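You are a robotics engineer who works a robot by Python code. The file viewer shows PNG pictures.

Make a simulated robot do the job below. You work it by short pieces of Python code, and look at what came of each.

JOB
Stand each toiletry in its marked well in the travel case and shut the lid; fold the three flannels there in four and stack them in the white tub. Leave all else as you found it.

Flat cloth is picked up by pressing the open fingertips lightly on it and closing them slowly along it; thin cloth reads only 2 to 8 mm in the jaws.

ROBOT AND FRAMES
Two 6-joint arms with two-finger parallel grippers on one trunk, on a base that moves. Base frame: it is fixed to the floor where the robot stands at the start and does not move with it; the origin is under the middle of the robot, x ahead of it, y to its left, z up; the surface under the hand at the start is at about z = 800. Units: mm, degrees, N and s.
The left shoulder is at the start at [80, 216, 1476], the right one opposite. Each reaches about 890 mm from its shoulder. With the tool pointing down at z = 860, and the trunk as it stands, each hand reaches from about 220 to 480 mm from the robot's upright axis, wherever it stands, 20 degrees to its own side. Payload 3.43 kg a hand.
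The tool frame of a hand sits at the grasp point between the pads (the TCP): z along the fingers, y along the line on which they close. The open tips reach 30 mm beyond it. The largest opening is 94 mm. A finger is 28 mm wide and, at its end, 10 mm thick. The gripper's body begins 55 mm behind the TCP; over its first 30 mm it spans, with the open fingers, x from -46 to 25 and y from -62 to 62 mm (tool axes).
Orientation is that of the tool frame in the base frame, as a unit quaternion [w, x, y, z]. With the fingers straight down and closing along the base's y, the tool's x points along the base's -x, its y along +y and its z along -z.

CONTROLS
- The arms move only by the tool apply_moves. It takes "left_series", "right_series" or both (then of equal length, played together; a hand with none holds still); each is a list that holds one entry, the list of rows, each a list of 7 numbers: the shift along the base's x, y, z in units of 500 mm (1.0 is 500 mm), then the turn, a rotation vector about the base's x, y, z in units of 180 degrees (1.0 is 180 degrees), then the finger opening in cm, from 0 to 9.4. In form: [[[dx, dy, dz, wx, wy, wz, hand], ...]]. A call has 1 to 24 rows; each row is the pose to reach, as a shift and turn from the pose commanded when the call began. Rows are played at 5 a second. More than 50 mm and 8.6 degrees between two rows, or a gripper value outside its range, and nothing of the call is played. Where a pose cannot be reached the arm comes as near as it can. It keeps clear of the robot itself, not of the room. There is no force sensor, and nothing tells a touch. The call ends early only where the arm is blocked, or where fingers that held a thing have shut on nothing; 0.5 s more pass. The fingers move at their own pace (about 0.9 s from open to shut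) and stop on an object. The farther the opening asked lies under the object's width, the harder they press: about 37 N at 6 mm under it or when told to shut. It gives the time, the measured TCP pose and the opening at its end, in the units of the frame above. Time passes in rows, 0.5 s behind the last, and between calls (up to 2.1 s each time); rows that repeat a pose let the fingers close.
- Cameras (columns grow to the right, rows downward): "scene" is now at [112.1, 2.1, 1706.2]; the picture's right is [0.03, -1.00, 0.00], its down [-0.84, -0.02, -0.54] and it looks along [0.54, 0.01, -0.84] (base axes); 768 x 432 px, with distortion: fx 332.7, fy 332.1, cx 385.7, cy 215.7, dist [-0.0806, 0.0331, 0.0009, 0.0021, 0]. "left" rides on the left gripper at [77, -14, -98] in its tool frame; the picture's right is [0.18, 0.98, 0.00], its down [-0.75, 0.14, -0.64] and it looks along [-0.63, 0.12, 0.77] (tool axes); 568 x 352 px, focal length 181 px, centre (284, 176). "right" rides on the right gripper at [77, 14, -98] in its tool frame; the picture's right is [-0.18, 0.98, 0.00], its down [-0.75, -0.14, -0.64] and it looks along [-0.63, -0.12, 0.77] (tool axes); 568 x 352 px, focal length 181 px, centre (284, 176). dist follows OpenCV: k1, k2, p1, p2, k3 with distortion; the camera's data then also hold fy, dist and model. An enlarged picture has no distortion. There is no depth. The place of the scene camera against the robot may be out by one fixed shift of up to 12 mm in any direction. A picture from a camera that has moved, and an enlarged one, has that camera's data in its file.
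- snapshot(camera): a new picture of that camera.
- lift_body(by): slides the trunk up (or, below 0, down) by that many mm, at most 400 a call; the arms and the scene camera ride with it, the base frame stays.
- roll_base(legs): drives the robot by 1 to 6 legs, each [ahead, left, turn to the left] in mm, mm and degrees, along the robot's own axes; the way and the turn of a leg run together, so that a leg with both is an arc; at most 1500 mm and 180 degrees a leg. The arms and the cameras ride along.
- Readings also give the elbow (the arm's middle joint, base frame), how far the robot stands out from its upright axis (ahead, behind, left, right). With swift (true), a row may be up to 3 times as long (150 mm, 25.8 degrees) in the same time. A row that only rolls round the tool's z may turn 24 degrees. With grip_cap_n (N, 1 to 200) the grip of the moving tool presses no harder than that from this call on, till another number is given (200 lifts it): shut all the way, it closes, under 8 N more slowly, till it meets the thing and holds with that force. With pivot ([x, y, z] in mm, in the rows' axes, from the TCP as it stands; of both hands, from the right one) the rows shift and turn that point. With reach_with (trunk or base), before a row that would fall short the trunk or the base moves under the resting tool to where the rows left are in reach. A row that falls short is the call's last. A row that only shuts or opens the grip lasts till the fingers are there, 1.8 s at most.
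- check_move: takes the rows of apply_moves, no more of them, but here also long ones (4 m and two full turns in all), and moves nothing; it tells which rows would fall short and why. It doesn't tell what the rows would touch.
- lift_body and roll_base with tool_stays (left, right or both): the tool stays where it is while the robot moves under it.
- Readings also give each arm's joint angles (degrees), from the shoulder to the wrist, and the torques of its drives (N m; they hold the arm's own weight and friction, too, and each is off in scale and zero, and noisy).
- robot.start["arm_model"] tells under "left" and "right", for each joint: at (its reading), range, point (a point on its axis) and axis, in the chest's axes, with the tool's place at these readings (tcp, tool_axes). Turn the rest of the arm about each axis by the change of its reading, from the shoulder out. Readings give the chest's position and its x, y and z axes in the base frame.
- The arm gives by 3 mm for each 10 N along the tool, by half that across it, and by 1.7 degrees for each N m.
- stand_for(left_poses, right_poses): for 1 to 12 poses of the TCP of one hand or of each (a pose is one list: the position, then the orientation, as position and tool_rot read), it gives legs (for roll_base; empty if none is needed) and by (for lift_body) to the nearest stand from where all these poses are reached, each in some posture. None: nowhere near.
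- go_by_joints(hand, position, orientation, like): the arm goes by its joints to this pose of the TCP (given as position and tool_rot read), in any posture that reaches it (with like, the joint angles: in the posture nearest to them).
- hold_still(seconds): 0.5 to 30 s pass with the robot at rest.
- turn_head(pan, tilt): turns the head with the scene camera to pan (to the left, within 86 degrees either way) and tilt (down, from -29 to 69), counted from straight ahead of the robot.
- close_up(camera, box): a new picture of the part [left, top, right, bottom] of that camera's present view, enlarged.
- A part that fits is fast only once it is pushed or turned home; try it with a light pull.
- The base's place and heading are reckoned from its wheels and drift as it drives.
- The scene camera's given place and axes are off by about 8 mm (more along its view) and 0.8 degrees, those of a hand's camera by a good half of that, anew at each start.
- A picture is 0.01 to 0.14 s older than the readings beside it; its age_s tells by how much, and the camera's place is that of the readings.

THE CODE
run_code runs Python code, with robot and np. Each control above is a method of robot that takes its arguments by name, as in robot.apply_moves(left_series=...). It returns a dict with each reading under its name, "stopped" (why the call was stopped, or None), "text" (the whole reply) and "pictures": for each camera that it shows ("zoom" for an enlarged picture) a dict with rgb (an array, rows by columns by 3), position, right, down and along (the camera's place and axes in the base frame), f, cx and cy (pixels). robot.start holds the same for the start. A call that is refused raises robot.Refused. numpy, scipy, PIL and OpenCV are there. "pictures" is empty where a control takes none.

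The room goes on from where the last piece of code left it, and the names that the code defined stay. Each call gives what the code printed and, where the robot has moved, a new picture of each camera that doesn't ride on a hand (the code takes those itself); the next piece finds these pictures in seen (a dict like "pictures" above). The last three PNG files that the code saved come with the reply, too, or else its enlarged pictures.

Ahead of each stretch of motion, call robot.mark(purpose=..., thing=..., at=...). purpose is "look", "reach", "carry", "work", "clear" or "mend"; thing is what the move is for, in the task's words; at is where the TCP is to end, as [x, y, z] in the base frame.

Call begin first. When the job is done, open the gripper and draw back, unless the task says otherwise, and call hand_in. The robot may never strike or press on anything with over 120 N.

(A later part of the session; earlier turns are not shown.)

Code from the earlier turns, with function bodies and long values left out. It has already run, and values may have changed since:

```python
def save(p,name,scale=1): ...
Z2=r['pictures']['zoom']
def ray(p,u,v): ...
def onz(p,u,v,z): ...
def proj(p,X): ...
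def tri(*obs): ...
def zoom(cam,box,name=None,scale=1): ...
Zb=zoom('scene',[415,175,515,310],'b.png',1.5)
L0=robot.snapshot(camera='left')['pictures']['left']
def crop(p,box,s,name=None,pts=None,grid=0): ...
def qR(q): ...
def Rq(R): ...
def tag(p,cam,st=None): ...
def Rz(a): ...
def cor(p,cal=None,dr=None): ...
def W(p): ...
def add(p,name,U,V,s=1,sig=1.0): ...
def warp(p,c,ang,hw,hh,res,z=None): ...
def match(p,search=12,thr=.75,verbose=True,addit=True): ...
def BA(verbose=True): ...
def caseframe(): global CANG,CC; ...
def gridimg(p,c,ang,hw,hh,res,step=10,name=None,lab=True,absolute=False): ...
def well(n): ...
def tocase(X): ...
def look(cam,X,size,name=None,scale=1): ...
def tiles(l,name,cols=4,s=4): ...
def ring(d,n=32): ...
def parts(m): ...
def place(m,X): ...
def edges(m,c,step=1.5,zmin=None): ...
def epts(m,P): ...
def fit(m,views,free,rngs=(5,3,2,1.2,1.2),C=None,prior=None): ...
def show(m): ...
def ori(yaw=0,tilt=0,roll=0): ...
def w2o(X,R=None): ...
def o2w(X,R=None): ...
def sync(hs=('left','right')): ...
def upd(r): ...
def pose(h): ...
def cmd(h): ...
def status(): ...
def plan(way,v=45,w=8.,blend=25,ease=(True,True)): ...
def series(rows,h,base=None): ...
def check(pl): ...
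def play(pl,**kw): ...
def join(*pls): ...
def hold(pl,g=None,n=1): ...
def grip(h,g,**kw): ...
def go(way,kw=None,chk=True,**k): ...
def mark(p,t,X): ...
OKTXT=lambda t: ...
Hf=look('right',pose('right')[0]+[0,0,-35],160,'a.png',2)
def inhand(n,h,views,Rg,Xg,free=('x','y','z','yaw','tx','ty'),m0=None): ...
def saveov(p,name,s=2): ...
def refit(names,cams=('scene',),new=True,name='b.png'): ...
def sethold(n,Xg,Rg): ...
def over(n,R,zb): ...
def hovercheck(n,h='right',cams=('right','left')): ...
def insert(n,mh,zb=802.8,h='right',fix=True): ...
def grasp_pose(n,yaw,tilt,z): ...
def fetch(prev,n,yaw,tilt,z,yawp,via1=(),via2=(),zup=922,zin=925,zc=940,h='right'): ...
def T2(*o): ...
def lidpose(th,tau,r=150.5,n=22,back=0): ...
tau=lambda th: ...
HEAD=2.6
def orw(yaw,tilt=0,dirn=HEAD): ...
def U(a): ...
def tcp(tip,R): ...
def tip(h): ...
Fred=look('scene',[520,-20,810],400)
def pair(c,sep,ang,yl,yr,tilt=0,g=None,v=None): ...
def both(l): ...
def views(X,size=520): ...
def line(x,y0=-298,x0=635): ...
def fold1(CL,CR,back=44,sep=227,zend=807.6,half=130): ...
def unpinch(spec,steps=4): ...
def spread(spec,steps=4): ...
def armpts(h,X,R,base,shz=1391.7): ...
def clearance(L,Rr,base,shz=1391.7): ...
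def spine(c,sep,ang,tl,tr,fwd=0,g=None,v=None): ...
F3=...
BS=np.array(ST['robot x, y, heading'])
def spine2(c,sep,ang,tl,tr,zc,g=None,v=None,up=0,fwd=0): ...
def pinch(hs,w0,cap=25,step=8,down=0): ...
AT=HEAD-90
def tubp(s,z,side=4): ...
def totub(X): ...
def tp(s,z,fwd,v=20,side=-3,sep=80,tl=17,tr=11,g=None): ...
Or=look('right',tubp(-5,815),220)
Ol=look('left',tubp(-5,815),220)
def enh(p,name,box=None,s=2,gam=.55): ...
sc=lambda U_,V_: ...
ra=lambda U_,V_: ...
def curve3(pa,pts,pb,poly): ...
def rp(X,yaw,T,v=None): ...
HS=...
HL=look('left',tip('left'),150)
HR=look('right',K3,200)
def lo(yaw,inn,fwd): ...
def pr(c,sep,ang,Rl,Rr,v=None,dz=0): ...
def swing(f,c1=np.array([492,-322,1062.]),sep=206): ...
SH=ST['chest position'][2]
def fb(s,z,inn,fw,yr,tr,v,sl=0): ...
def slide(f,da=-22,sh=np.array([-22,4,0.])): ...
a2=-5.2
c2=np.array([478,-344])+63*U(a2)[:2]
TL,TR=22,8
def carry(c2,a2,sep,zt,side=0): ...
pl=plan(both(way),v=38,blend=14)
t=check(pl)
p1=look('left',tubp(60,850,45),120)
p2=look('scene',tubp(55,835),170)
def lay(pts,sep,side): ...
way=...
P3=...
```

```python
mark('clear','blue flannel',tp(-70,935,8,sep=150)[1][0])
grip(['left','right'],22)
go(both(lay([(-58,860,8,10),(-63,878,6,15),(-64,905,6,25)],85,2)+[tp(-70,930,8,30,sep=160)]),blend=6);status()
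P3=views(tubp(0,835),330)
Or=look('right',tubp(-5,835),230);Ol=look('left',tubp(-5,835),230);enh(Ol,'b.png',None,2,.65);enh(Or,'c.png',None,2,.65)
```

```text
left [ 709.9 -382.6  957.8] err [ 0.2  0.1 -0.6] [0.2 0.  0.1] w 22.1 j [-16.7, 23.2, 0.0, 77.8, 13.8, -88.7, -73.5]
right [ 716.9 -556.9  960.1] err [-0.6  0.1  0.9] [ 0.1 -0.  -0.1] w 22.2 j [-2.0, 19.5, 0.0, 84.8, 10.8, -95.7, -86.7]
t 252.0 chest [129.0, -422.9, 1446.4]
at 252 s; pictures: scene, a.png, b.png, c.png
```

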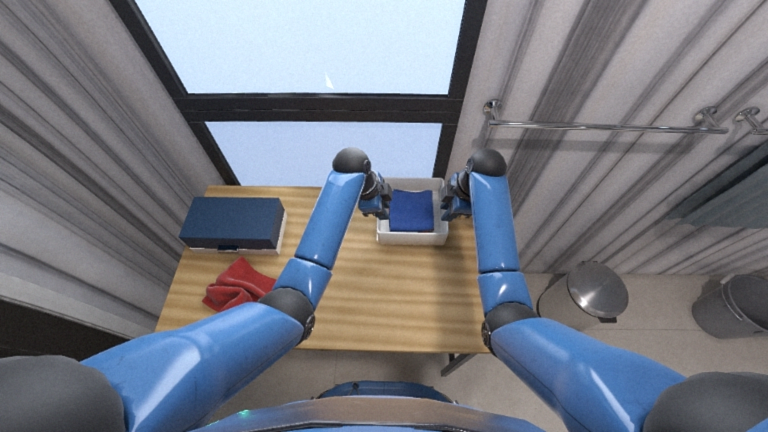

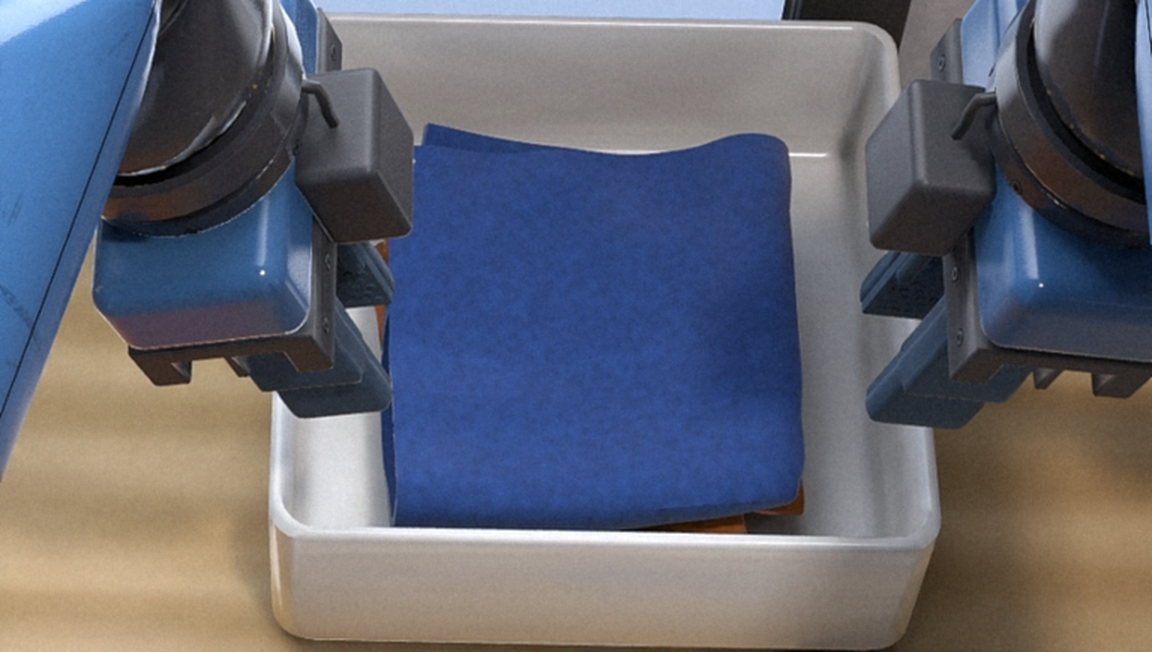

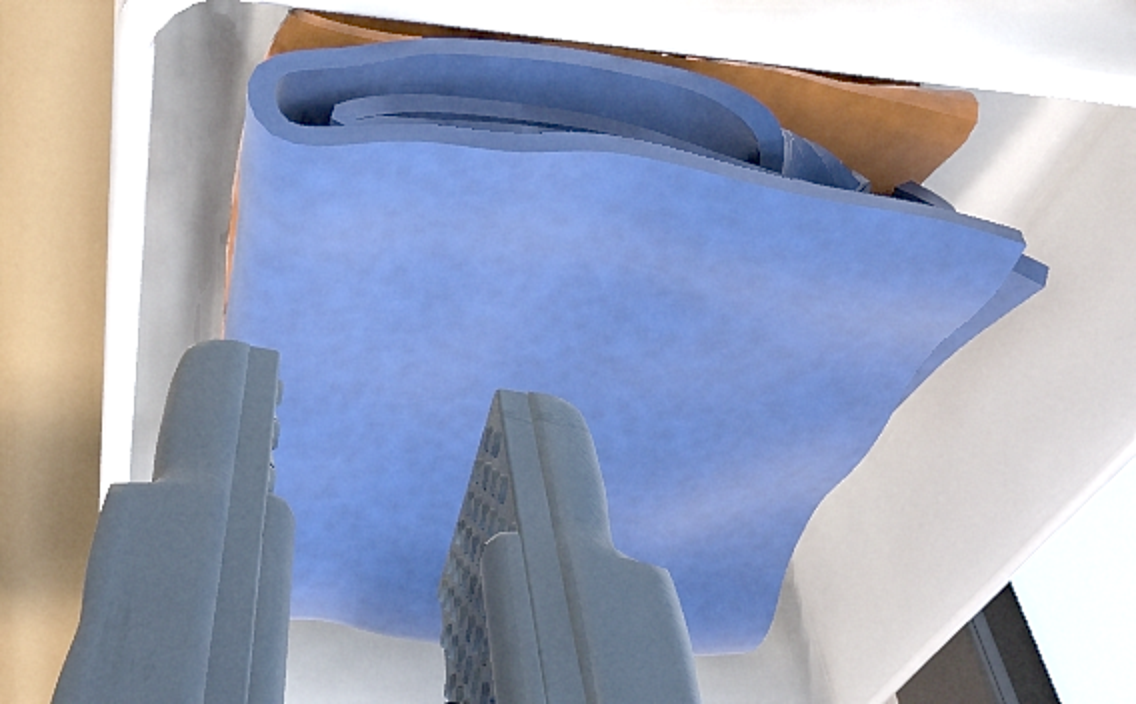

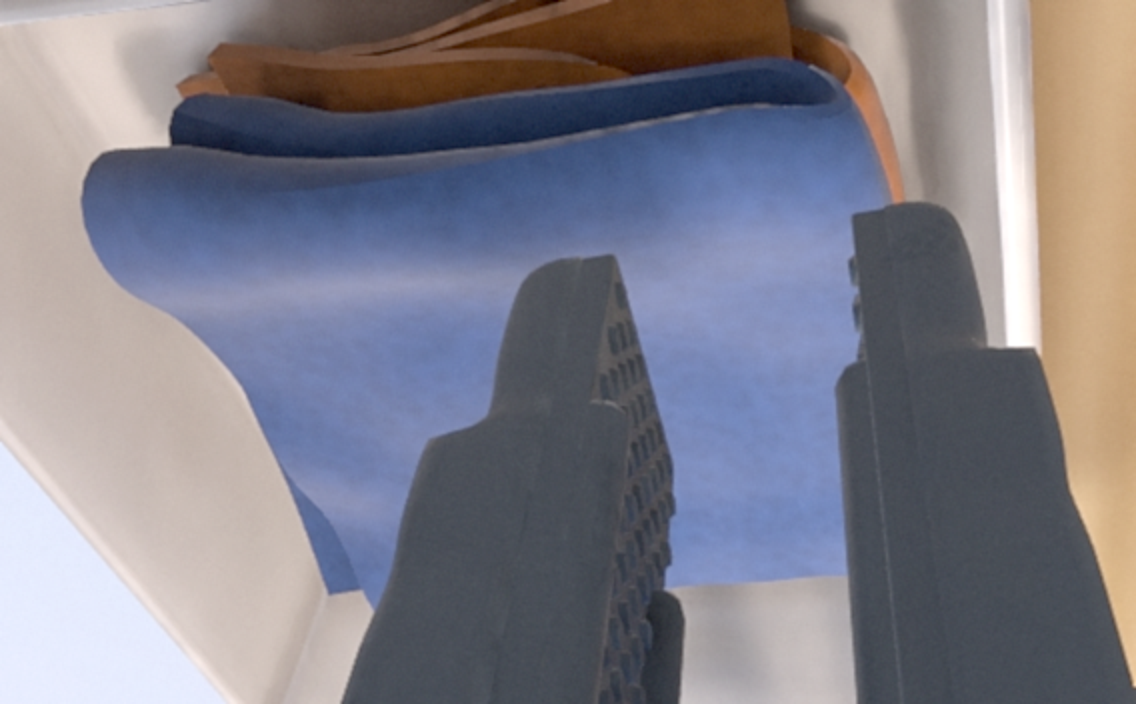

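```python
for nm,o in dict(top=[(P3[0],414,147,1.5),(Ol,1023,238,2)],second=[(P3[0],428,124,1.5),(Ol,1046,275,2)],farR=[(P3[0],785,142,1.5),(Or,95,160,2)],spR=[(P3[0],799,492,1.5),(Or,835,95,2)]).items():
    X,e_=T2(*o);print(nm,totub(X),e_)
for nm,(u,v,z) in dict(l2=(908,184,838),ear1=(785,135,836),ear2=(868,188,836),spL=(252,95,838)).items(): print(nm,totub(onz(W(Ol),u/2,v/2,z)))
gridimg(W(F3),[520,-20,805],0,150,125,.25,20,'a.png',absolute=True)
Rs=look('scene',[520,-10,810],300);enh(Rs,'b.png',None,1.6,.7)
enh(L0,'c.png',(0,0,160,125),7,.8)
```

```text
top [ 57.4  56.9 852.5] [0.3, 0.3]
second [ 63.8  52.4 856.2] [0.6, 0.6]
farR [ 57.6 -63.4 855.2] [2.6, 2.6]
spR [-69.1 -61.4 852.3] [0.1, 0.1]
l2 [ 40.9  54.8 838. ]
ear1 [ 14.9  60.6 836. ]
ear2 [ 35.4  51.7 836. ]
spL [-76.6  58.7 838. ]
at 252 s; pictures: a.png, b.png, c.png
```

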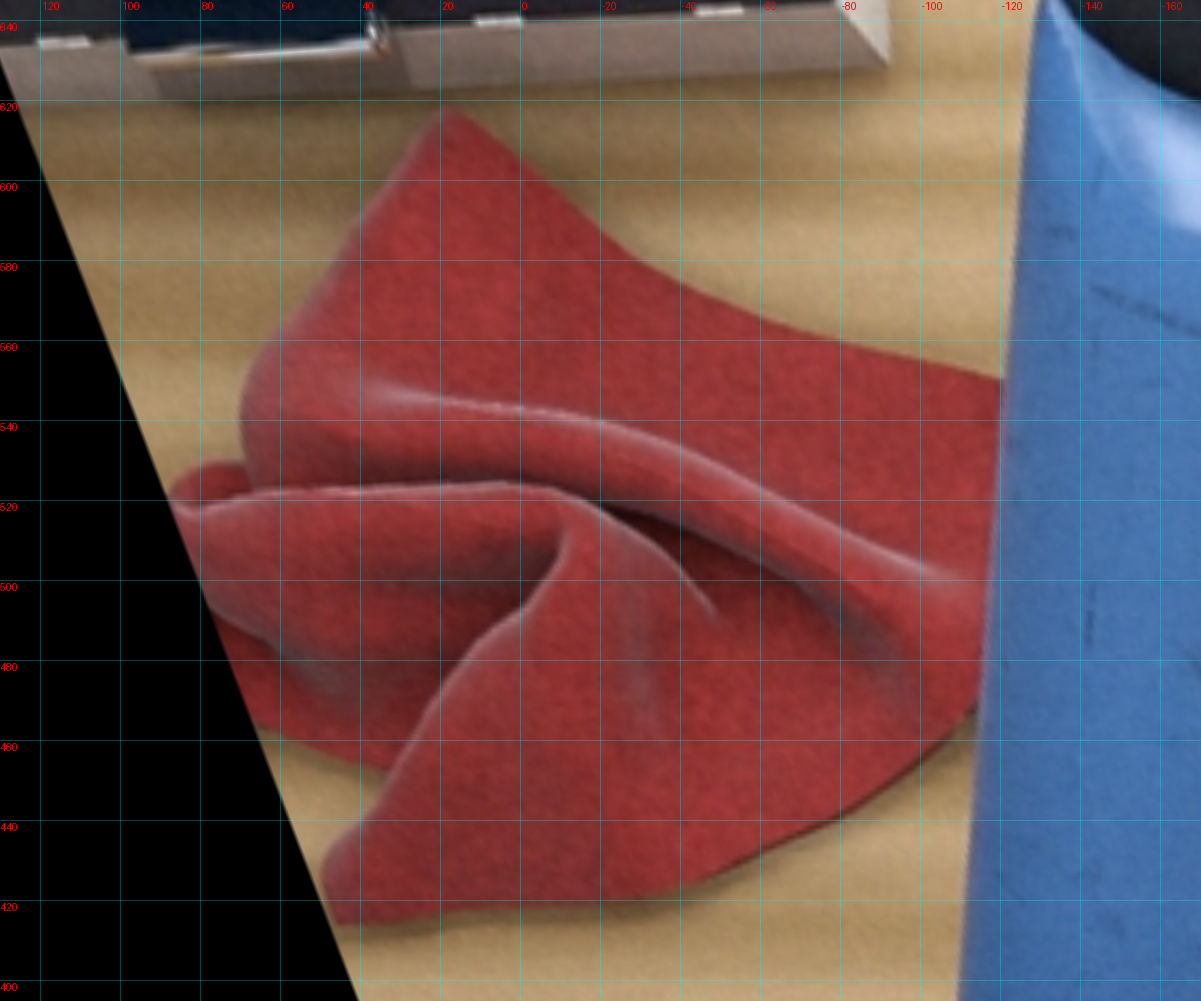

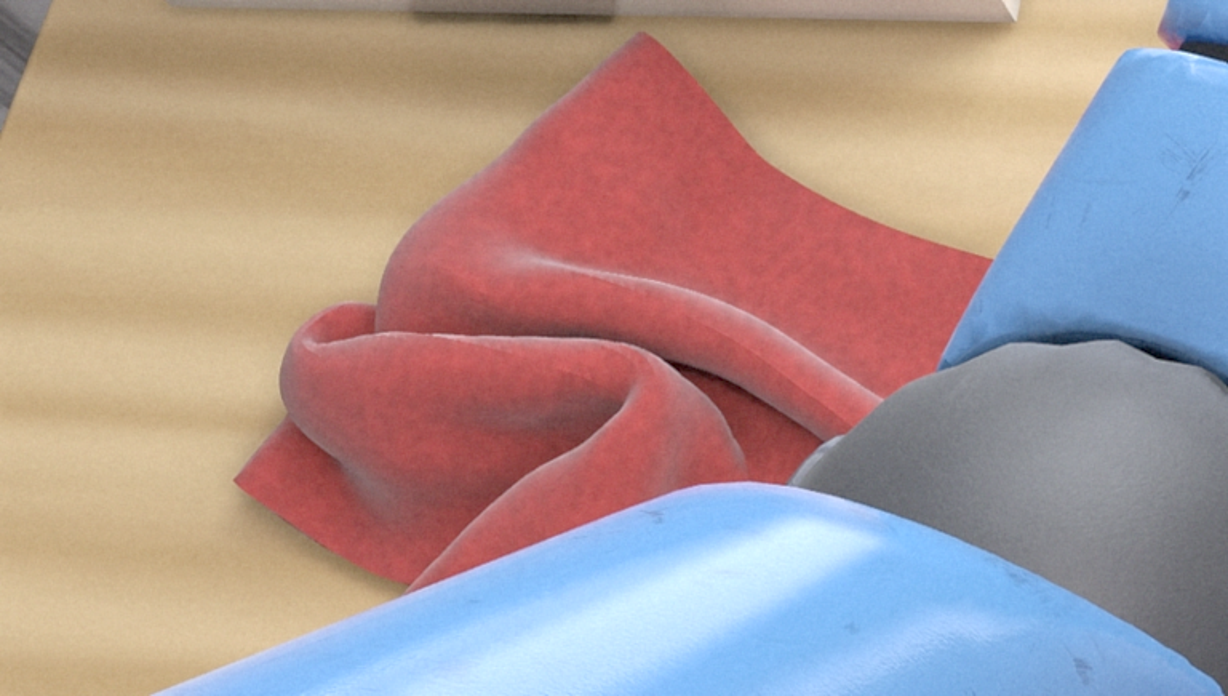

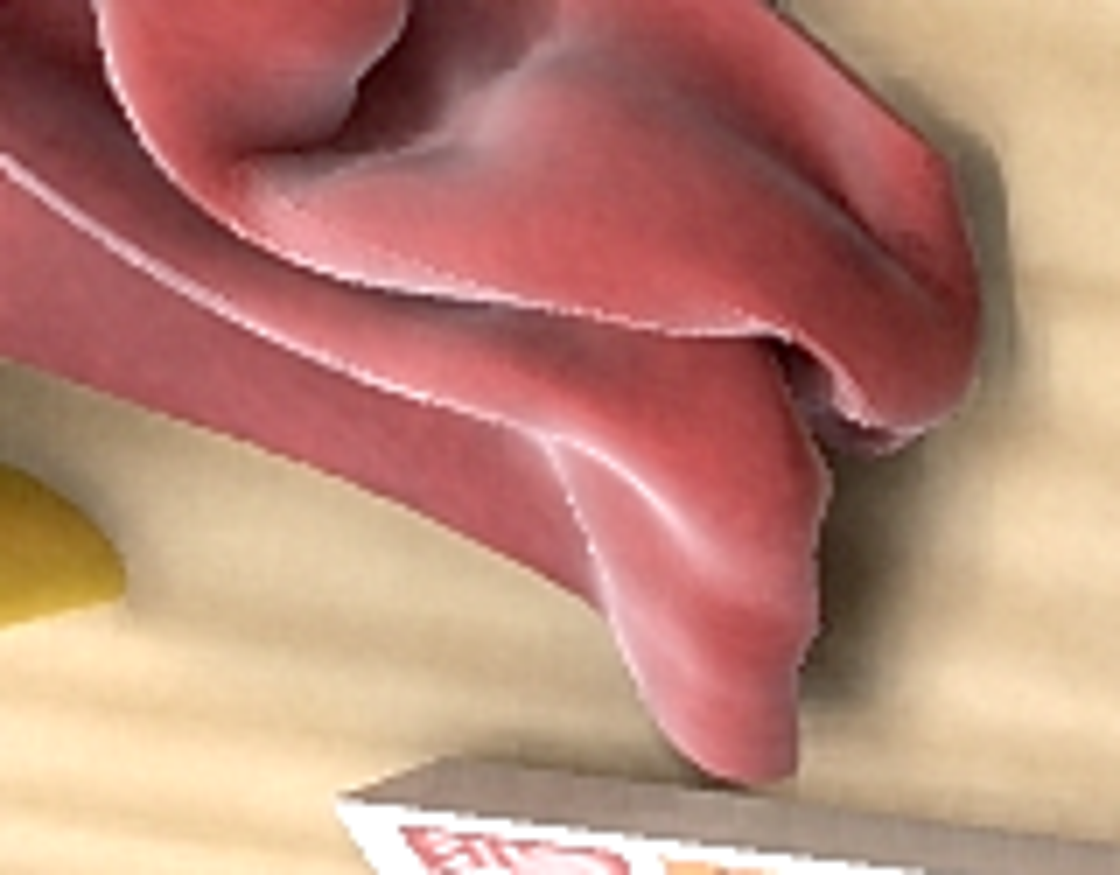

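```python
enh(Zb,'a.png',(25,270,215,400),6,.7)
enh(F3,'b.png',(0,260,130,385),7,.7)
enh(Z2,'c.png',(100,290,260,385),7,.7)
```

```text
at 252 s; pictures: a.png, b.png, c.png
```

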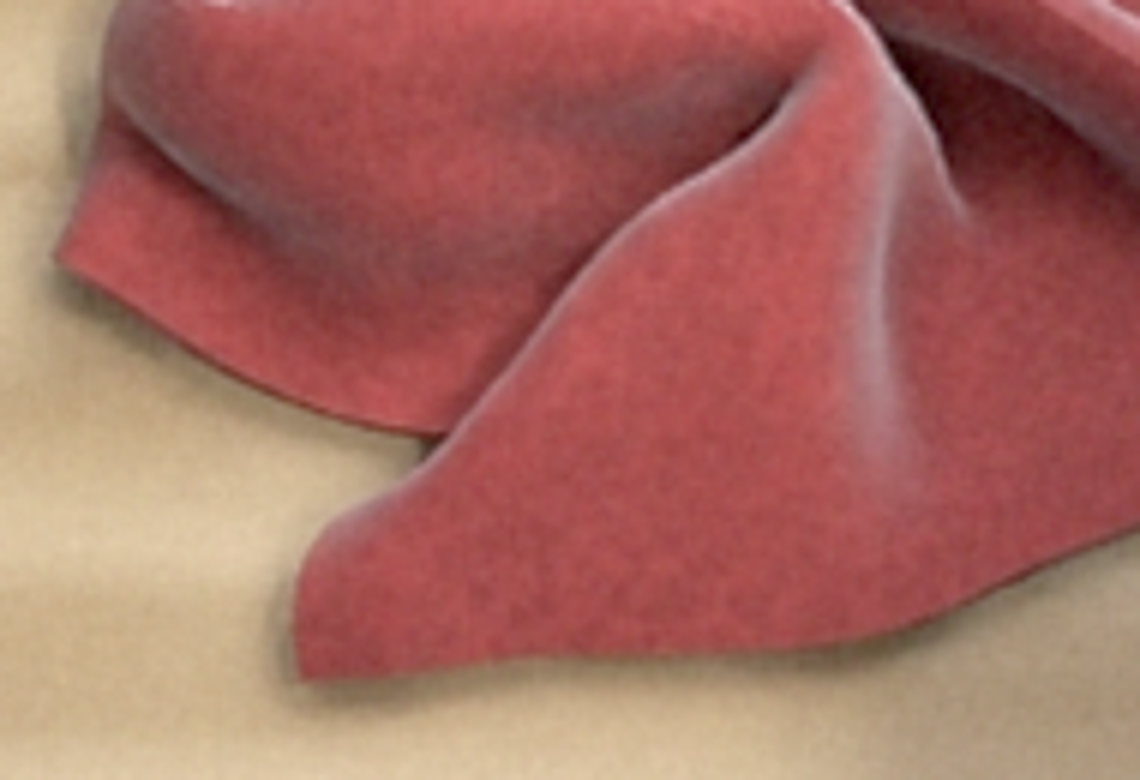

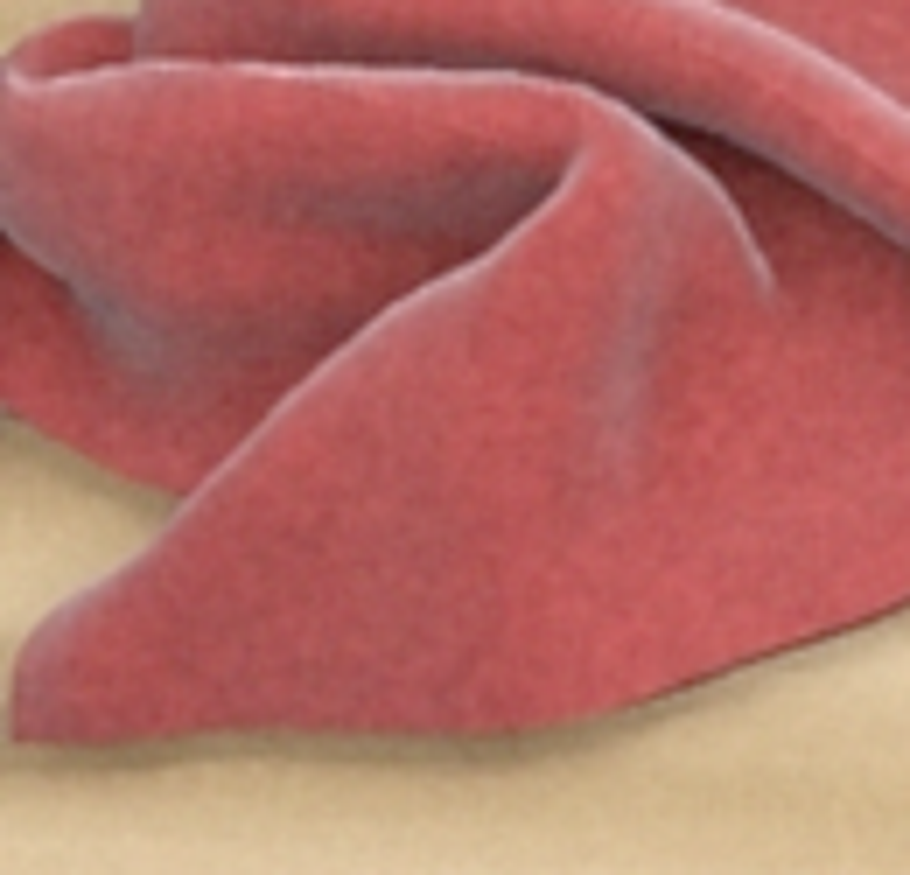

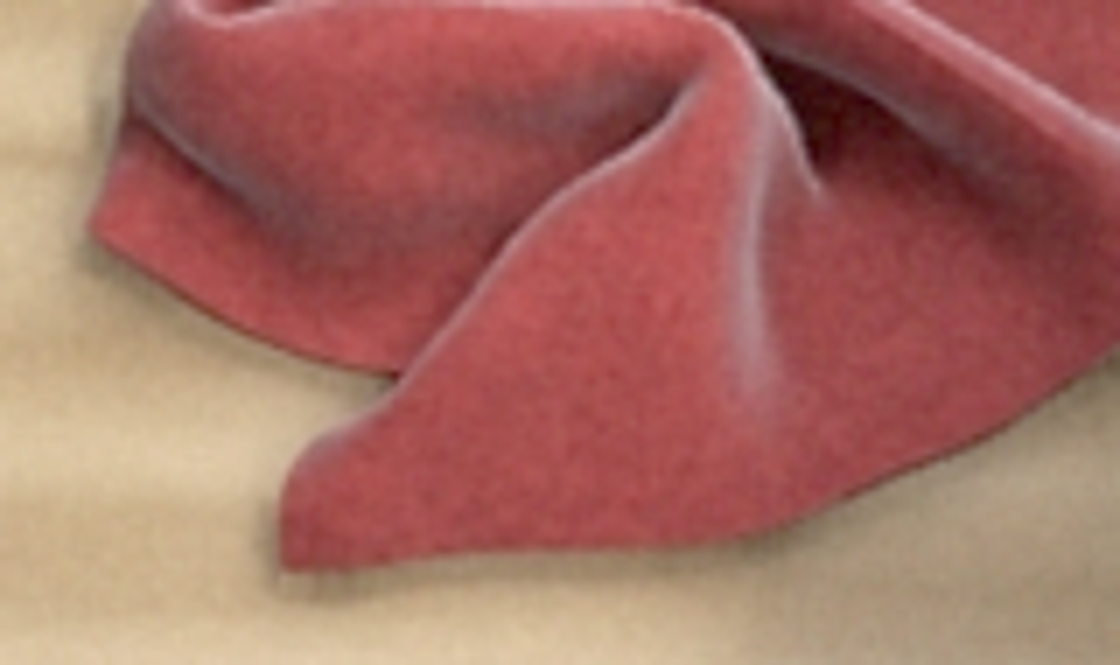

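```python
import inspect
status()
```

```text
left [ 709.9 -382.6  957.8] err [ 0.2  0.1 -0.6] [0.2 0.  0.1] w 22.1 j [-16.7, 23.2, 0.0, 77.8, 13.8, -88.7, -73.5]
right [ 716.9 -556.9  960.1] err [-0.6  0.1  0.9] [ 0.1 -0.  -0.1] w 22.2 j [-2.0, 19.5, 0.0, 84.8, 10.8, -95.7, -86.7]
t 252.0 chest [129.0, -422.9, 1446.4]
at 252 s; pictures: none, as the robot has not moved
```

```python
from PIL import Image
r=robot.snapshot(camera='scene'); p=r['pictures']['scene']
Image.fromarray(p['rgb']).resize((1536,864),Image.LANCZOS).save('a.png')
pz=look('scene',np.array([515,-25,805.]),420,'b.png',1.5)
print(type(pz))
```

```text
<class 'dict'>
at 252 s; pictures: a.png, b.png
```

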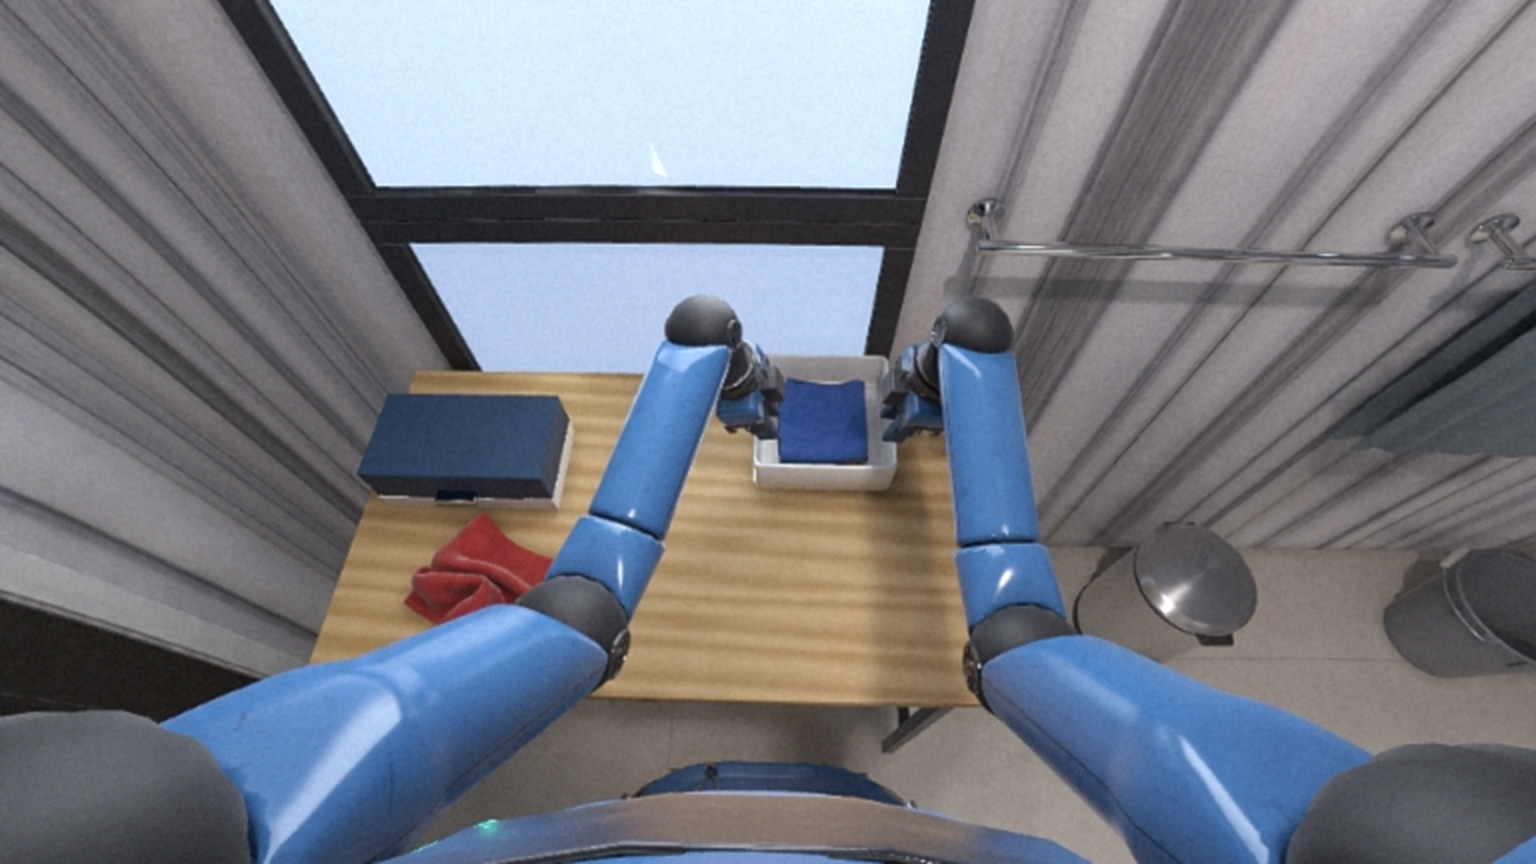

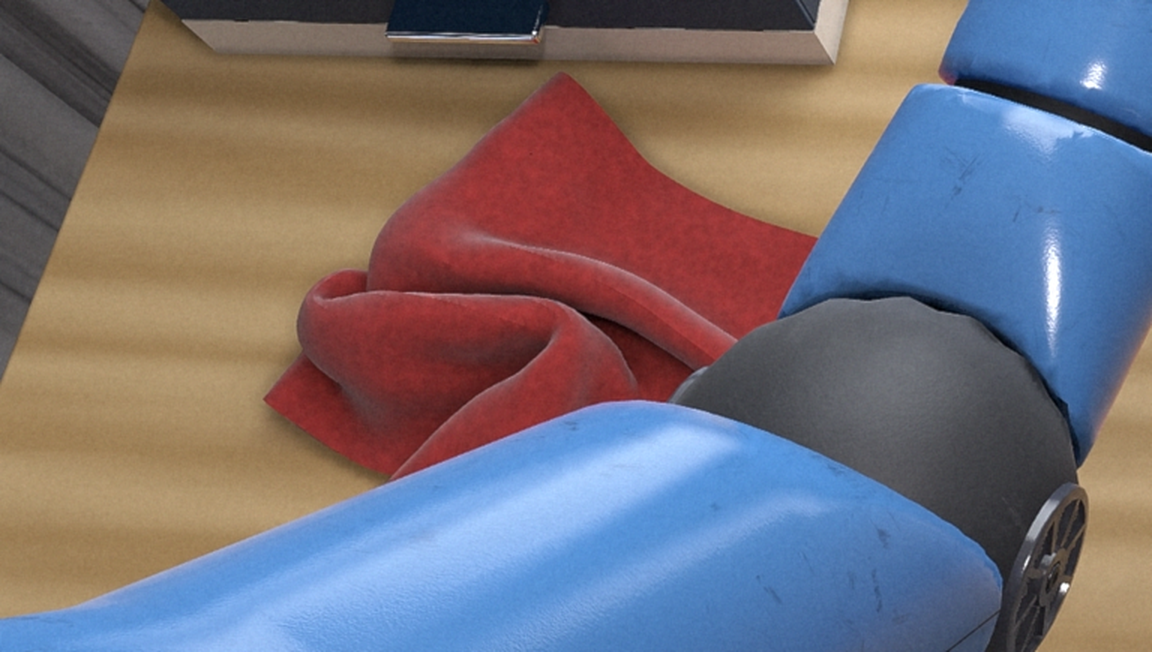

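```python
pics=[k for k,v in globals().items() if isinstance(v,dict) and 'rgb' in v]
Image.fromarray(Fred['rgb']).resize((1536,870),Image.LANCZOS).save('a.png')
gridimg(W(Fred),np.array([515,-25,804.]),0,135,125,.27,20,'b.png',absolute=True)
print(BS,SH,HEAD)
for n in ['tl0','tr0','RG','RL1','RR1','TL','TR','AT']:
    v=globals().get(n)
    print(n, v.as_matrix().round(2).tolist() if hasattr(v,'as_matrix') else v)
```

```text
[ 129.3 -421.1    2.6] 1446.9 2.6
tl0 [ 552.80721196 -407.48882671  911.25635048]
tr0 [ 584.84932248 -409.42766883 1119.57416249]
RG [[-0.04, 0.93, 0.37], [0.1, 0.37, -0.92], [-0.99, -0.0, -0.1]]
RL1 [[0.05, 0.93, 0.37], [0.97, 0.04, -0.23], [-0.22, 0.37, -0.9]]
RR1 [[-0.67, -0.63, 0.41], [-0.59, 0.78, 0.23], [-0.46, -0.08, -0.88]]
TL 22
TR 8
AT -87.4
at 252 s; pictures: a.png, b.png
```

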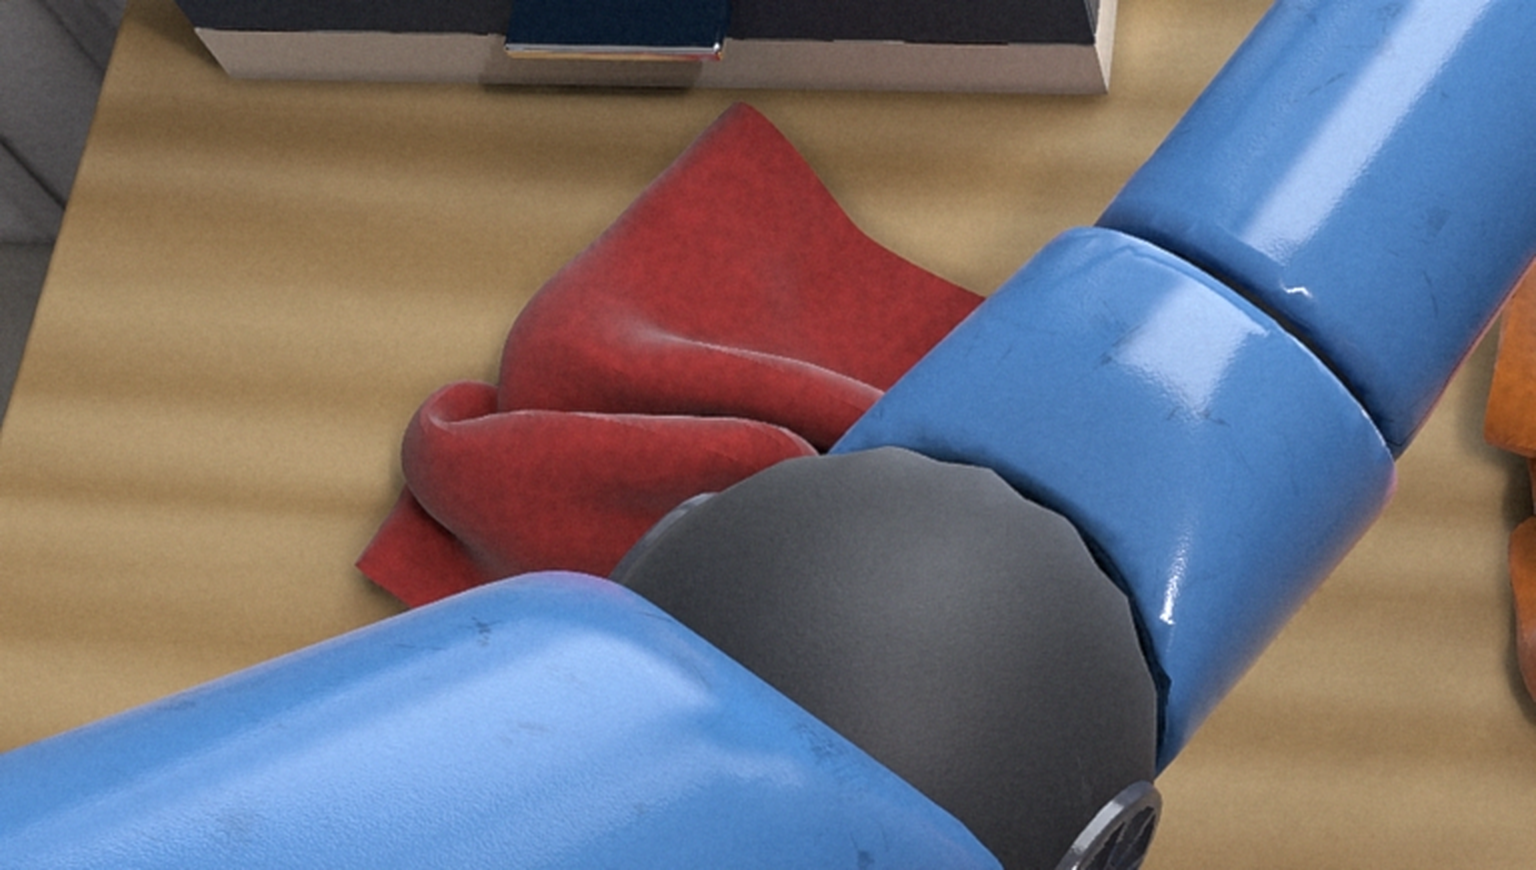

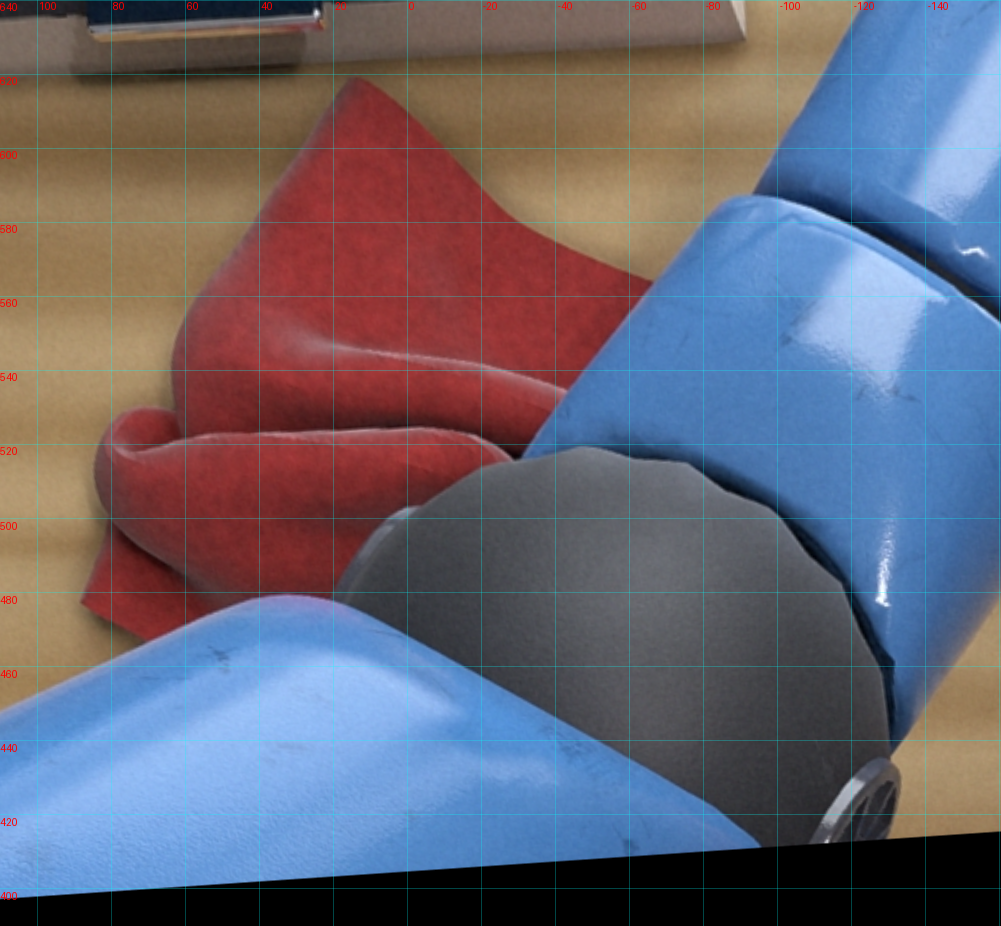

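```python
def redness(p):
    a=p['rgb'].astype(int);return ((a[...,0]>90)&(a[...,1]<a[...,0]*.5)&(a[...,2]>a[...,1]*.8)&(a[...,2]<a[...,0]*.55)).mean()
for k in pics:
    v=globals()[k]
    if isinstance(v,dict) and 'rgb' in v and redness(v)>.01: print(k,round(redness(v),3),np.round(v['position']),round(v['f']),v.get('stand'))
```

```text
Z2 0.035 [ 112.    2. 1706.] 732 0
R0 0.108 [ 447. -180. 1022.] 181 0
Zb 0.074 [ 112.    2. 1706.] 1056 0
L0 0.028 [ 445.  288. 1137.] 181 0
Ra 0.056 [ 447. -180. 1022.] 297 0
Rb 0.038 [ 447. -180. 1022.] 264 0
Zd 0.022 [ 112.    2. 1706.] 583 0
Zf 0.053 [ 112.    2. 1706.] 1588 0
Rt 0.066 [ 447. -180. 1022.] 542 0
Hf 0.139 [ 445.  -98. 1088.] 528 0
Rc1 0.04 [ 451. -102. 1003.] 440 1
b_ 0.024 [468.  16. 866.] 446 1
F 0.015 [ 236. -235. 1622.] 656 2
Fo 0.043 [ 236. -235. 1622.] 1339 2
Fl 0.083 [ 476. -105. 1012.] 335 2
Fred 0.092 [ 235. -233. 1622.] 1555 2
F3 0.054 [ 240. -418. 1622.] 740 3
Rs 0.217 [ 241. -416. 1676.] 1977 3
pz 0.13 [ 241. -416. 1676.] 1539 3
at 252 s; pictures: none, as the robot has not moved
```

```python
gridimg(W(Zb),np.array([515,-25,804.]),0,135,125,.3,20,'a.png',absolute=True)
gridimg(W(F3),np.array([515,-25,804.]),0,135,125,.3,20,'b.png',absolute=True)
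Image.fromarray(Hf['rgb']).resize((1136,704),Image.LANCZOS).save('c.png')
```

```text
at 252 s; pictures: a.png, b.png, c.png
```

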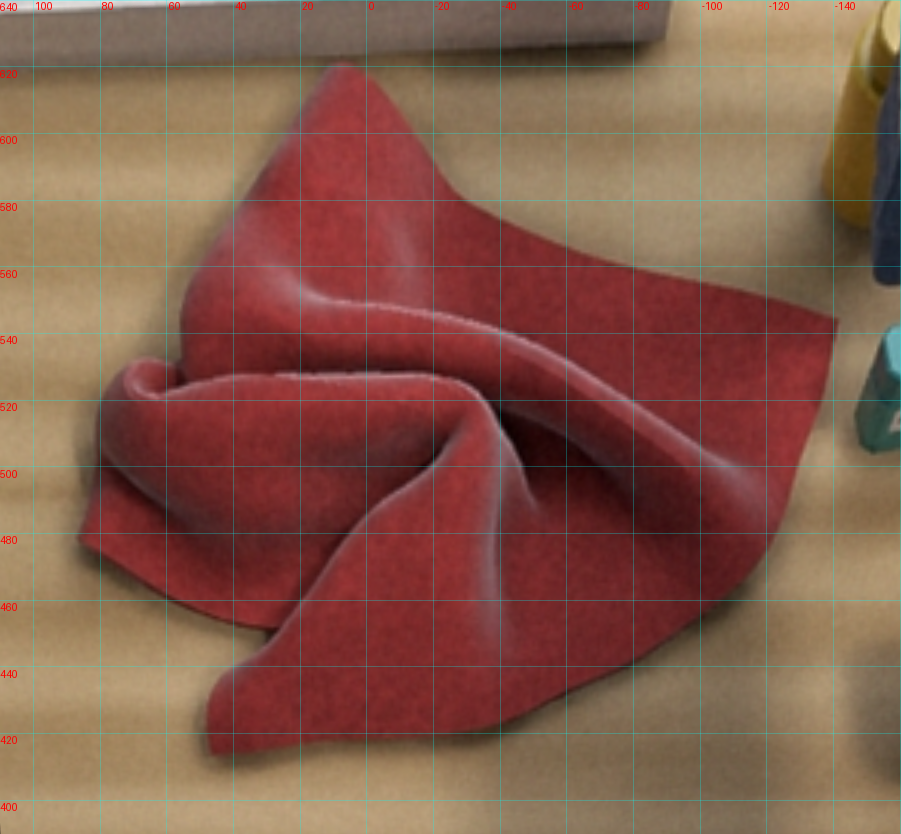

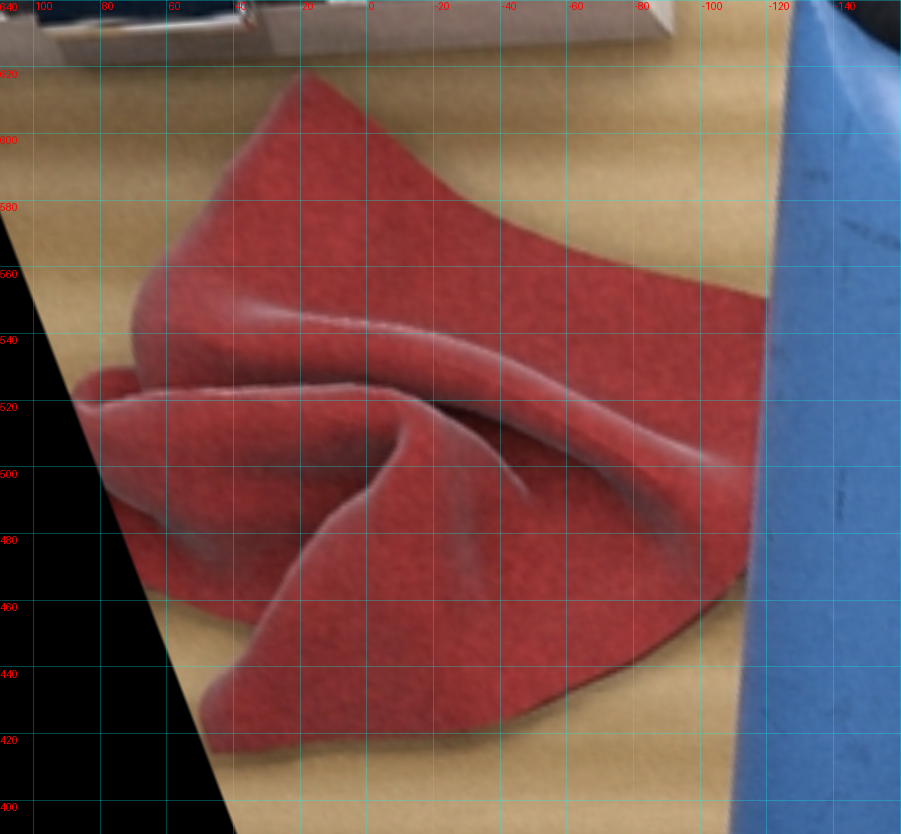

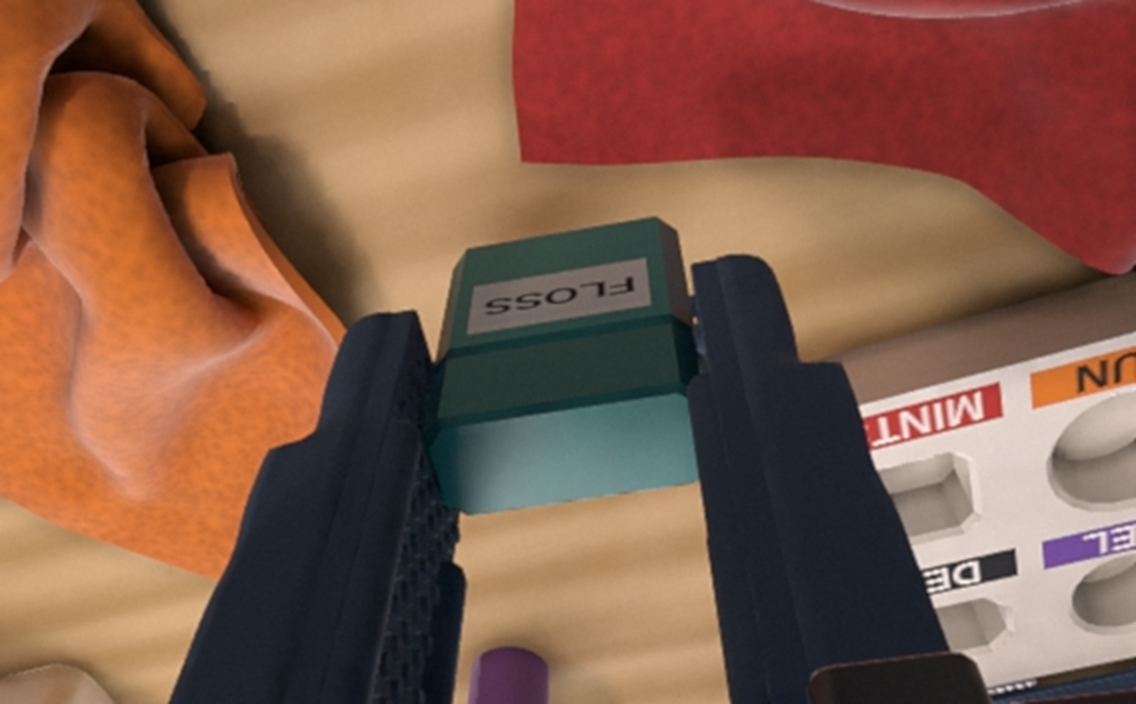

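```python
am=robot.start['arm_model']
for h in('left','right'):
    print(h,[(j['at'],j['range']) for j in (am[h]['joints'] if 'joints' in am[h] else am[h].values()) if isinstance(j,dict)])
R1=np.array([543.6,-141,801.5])
Tp=R1+36*U(119)
for yaw in(-151,-145,-140,-135,29):
    R=ori(yaw)
    pl=plan({'left':[(tcp(Tp+[0,0,80],R),R,40),(tcp(Tp,R),R,40)]})
    print(yaw,check(pl)[:400]);print()
# ridge heights near the corner
def px(p,x,y): return proj(W(p),np.array([x,y,804.]))[0]
pts=[px(Zb,500,-106),px(Zb,510,-93),px(Zb,520,-80),px(Zb,531,-60),px(Zb,541,-40)]
poly=[px(F3,497,-112),px(F3,502,-100),px(F3,510,-80),px(F3,521,-60),px(F3,533,-40),px(F3,540,-18),px(F3,545,10)]
print(curve3(Zb,pts,F3,poly))
```

```text
left []
right []
-151 every row is in reach

-145 every row is in reach

-140 every row is in reach

-135 every row is in reach

29 every row is in reach

[(array([ 499.4, -105.9,  805.3]), 0.0), (array([502.9, -91.3, 819.8]), 0.1), (array([508.7, -77.7, 828.8]), 0.0), (array([520.1, -58.4, 827.4]), 0.0), (array([527.4, -38.7, 832.4]), 0.0)]
at 252 s; pictures: scene
```

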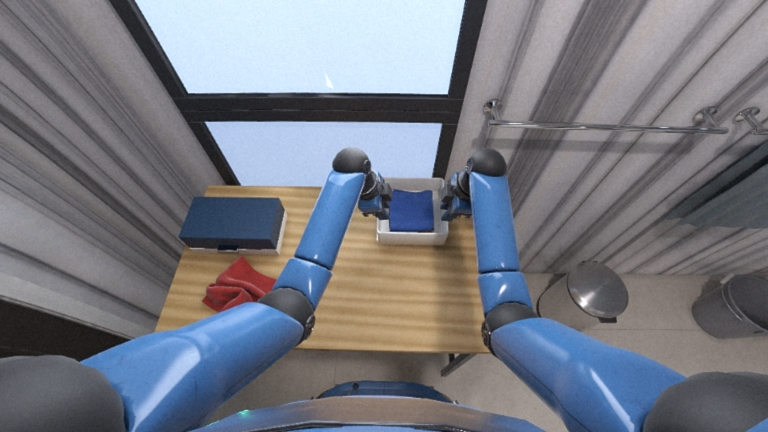

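```python
print(am['left'])
for yaw in(-155,-160,-165,-170):
    R=ori(yaw)
    pl=plan({'left':[(tcp(Tp+[0,0,80],R),R,40),(tcp(Tp,R),R,40)]})
    print(yaw,check(pl)[:300]);print()
```

```text
{'at': [11.16, 17.96, 0.0, 97.13, 0.0, -115.09, -11.18], 'range': [[-107.0, 107.0], [-66.0, 124.0], [0.0, 0.0], [2.0, 147.0], [-164.0, 164.0], [-115.0, 115.0], [-172.0, 172.0]], 'point': [[79.6, 215.6, 102.1], [79.7, 215.6, 0.2], [112.6, 222.1, -103.2], [223.9, 244.1, -333.1], [329.6, 264.9, -323.5], [521.4, 302.8, -231.9], [521.4, 302.8, -301.9]], 'axis': [[-0.0002, 0.0, 1.0], [0.1936, -0.9811, 0.0], [0.0, 0.0, 0.0], [0.1936, -0.9811, 0.0], [-0.8884, -0.1753, -0.4243], [0.1937, -0.9811, 0.0], [-0.0003, -0.0001, 1.0]], 'slides': [False, False, False, False, False, False, False], 'tcp': [521.5, 302.8, -436.9], 'tool_axes': [[-1.0, 0.0003, -0.0003], [0.0003, 1.0, 0.0001], [0.0003, 0.0001, -1.0]]}
-155 every row is in reach

-160 left hand would fall short: row 11, 12, 13 (row 11: joint 6 at its end (1 is at the shoulder); short by 17.0 mm and 2.0 degrees; no clear posture reaches the last pose from here; it does with the base 71.0 mm ahead and 71.0 to the left; it does with the tool turned by [14.0, 5.0, 0.0] degrees about 

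-165 left hand would fall short: row 10, 11, 12, 13 (row 10: joint 6 at its end (1 is at the shoulder); short by 5.0 mm and 1.0 degrees; no clear posture reaches the last pose from here; it does with the base 71.0 mm ahead and 71.0 to the left; it does with the tool turned by [14.0, 4.0, 0.0] degrees abo

-170 left hand would fall short: row 11, 12, 13, 14 (row 11: joint 6 at its end (1 is at the shoulder); short by 21.0 mm and 5.0 degrees; no clear posture reaches the last pose from here; it does with the base 100.0 mm ahead and 0.0 to the left; it does with the tool turned by [3.0, -15.0, 0.0] degrees a
at 252 s; pictures: scene
```

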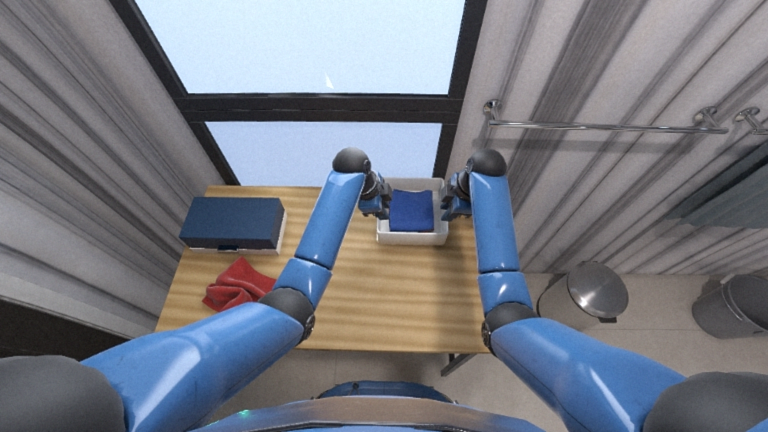

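```python
enh(HL,'a.png',None,1.8);enh(HR,'b.png',None,1.8);enh(HS,'c.png',None,1.4)
names=[k for k,v in globals().items() if isinstance(v,(tuple,list)) and len(v) and any(isinstance(x,dict) and 'rgb' in x for x in v)]
print(names)
import linecache
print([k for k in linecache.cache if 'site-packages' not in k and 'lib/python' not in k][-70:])
```

```text
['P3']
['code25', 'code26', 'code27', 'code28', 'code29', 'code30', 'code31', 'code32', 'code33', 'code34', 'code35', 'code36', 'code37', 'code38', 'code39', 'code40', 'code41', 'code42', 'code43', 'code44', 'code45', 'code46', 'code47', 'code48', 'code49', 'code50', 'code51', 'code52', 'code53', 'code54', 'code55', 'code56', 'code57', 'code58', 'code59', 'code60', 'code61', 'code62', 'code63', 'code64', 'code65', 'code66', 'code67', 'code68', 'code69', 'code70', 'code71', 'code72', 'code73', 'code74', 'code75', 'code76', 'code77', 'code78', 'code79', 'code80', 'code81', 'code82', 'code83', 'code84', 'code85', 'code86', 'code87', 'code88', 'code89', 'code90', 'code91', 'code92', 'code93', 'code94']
at 252 s; pictures: a.png, b.png, c.png
```

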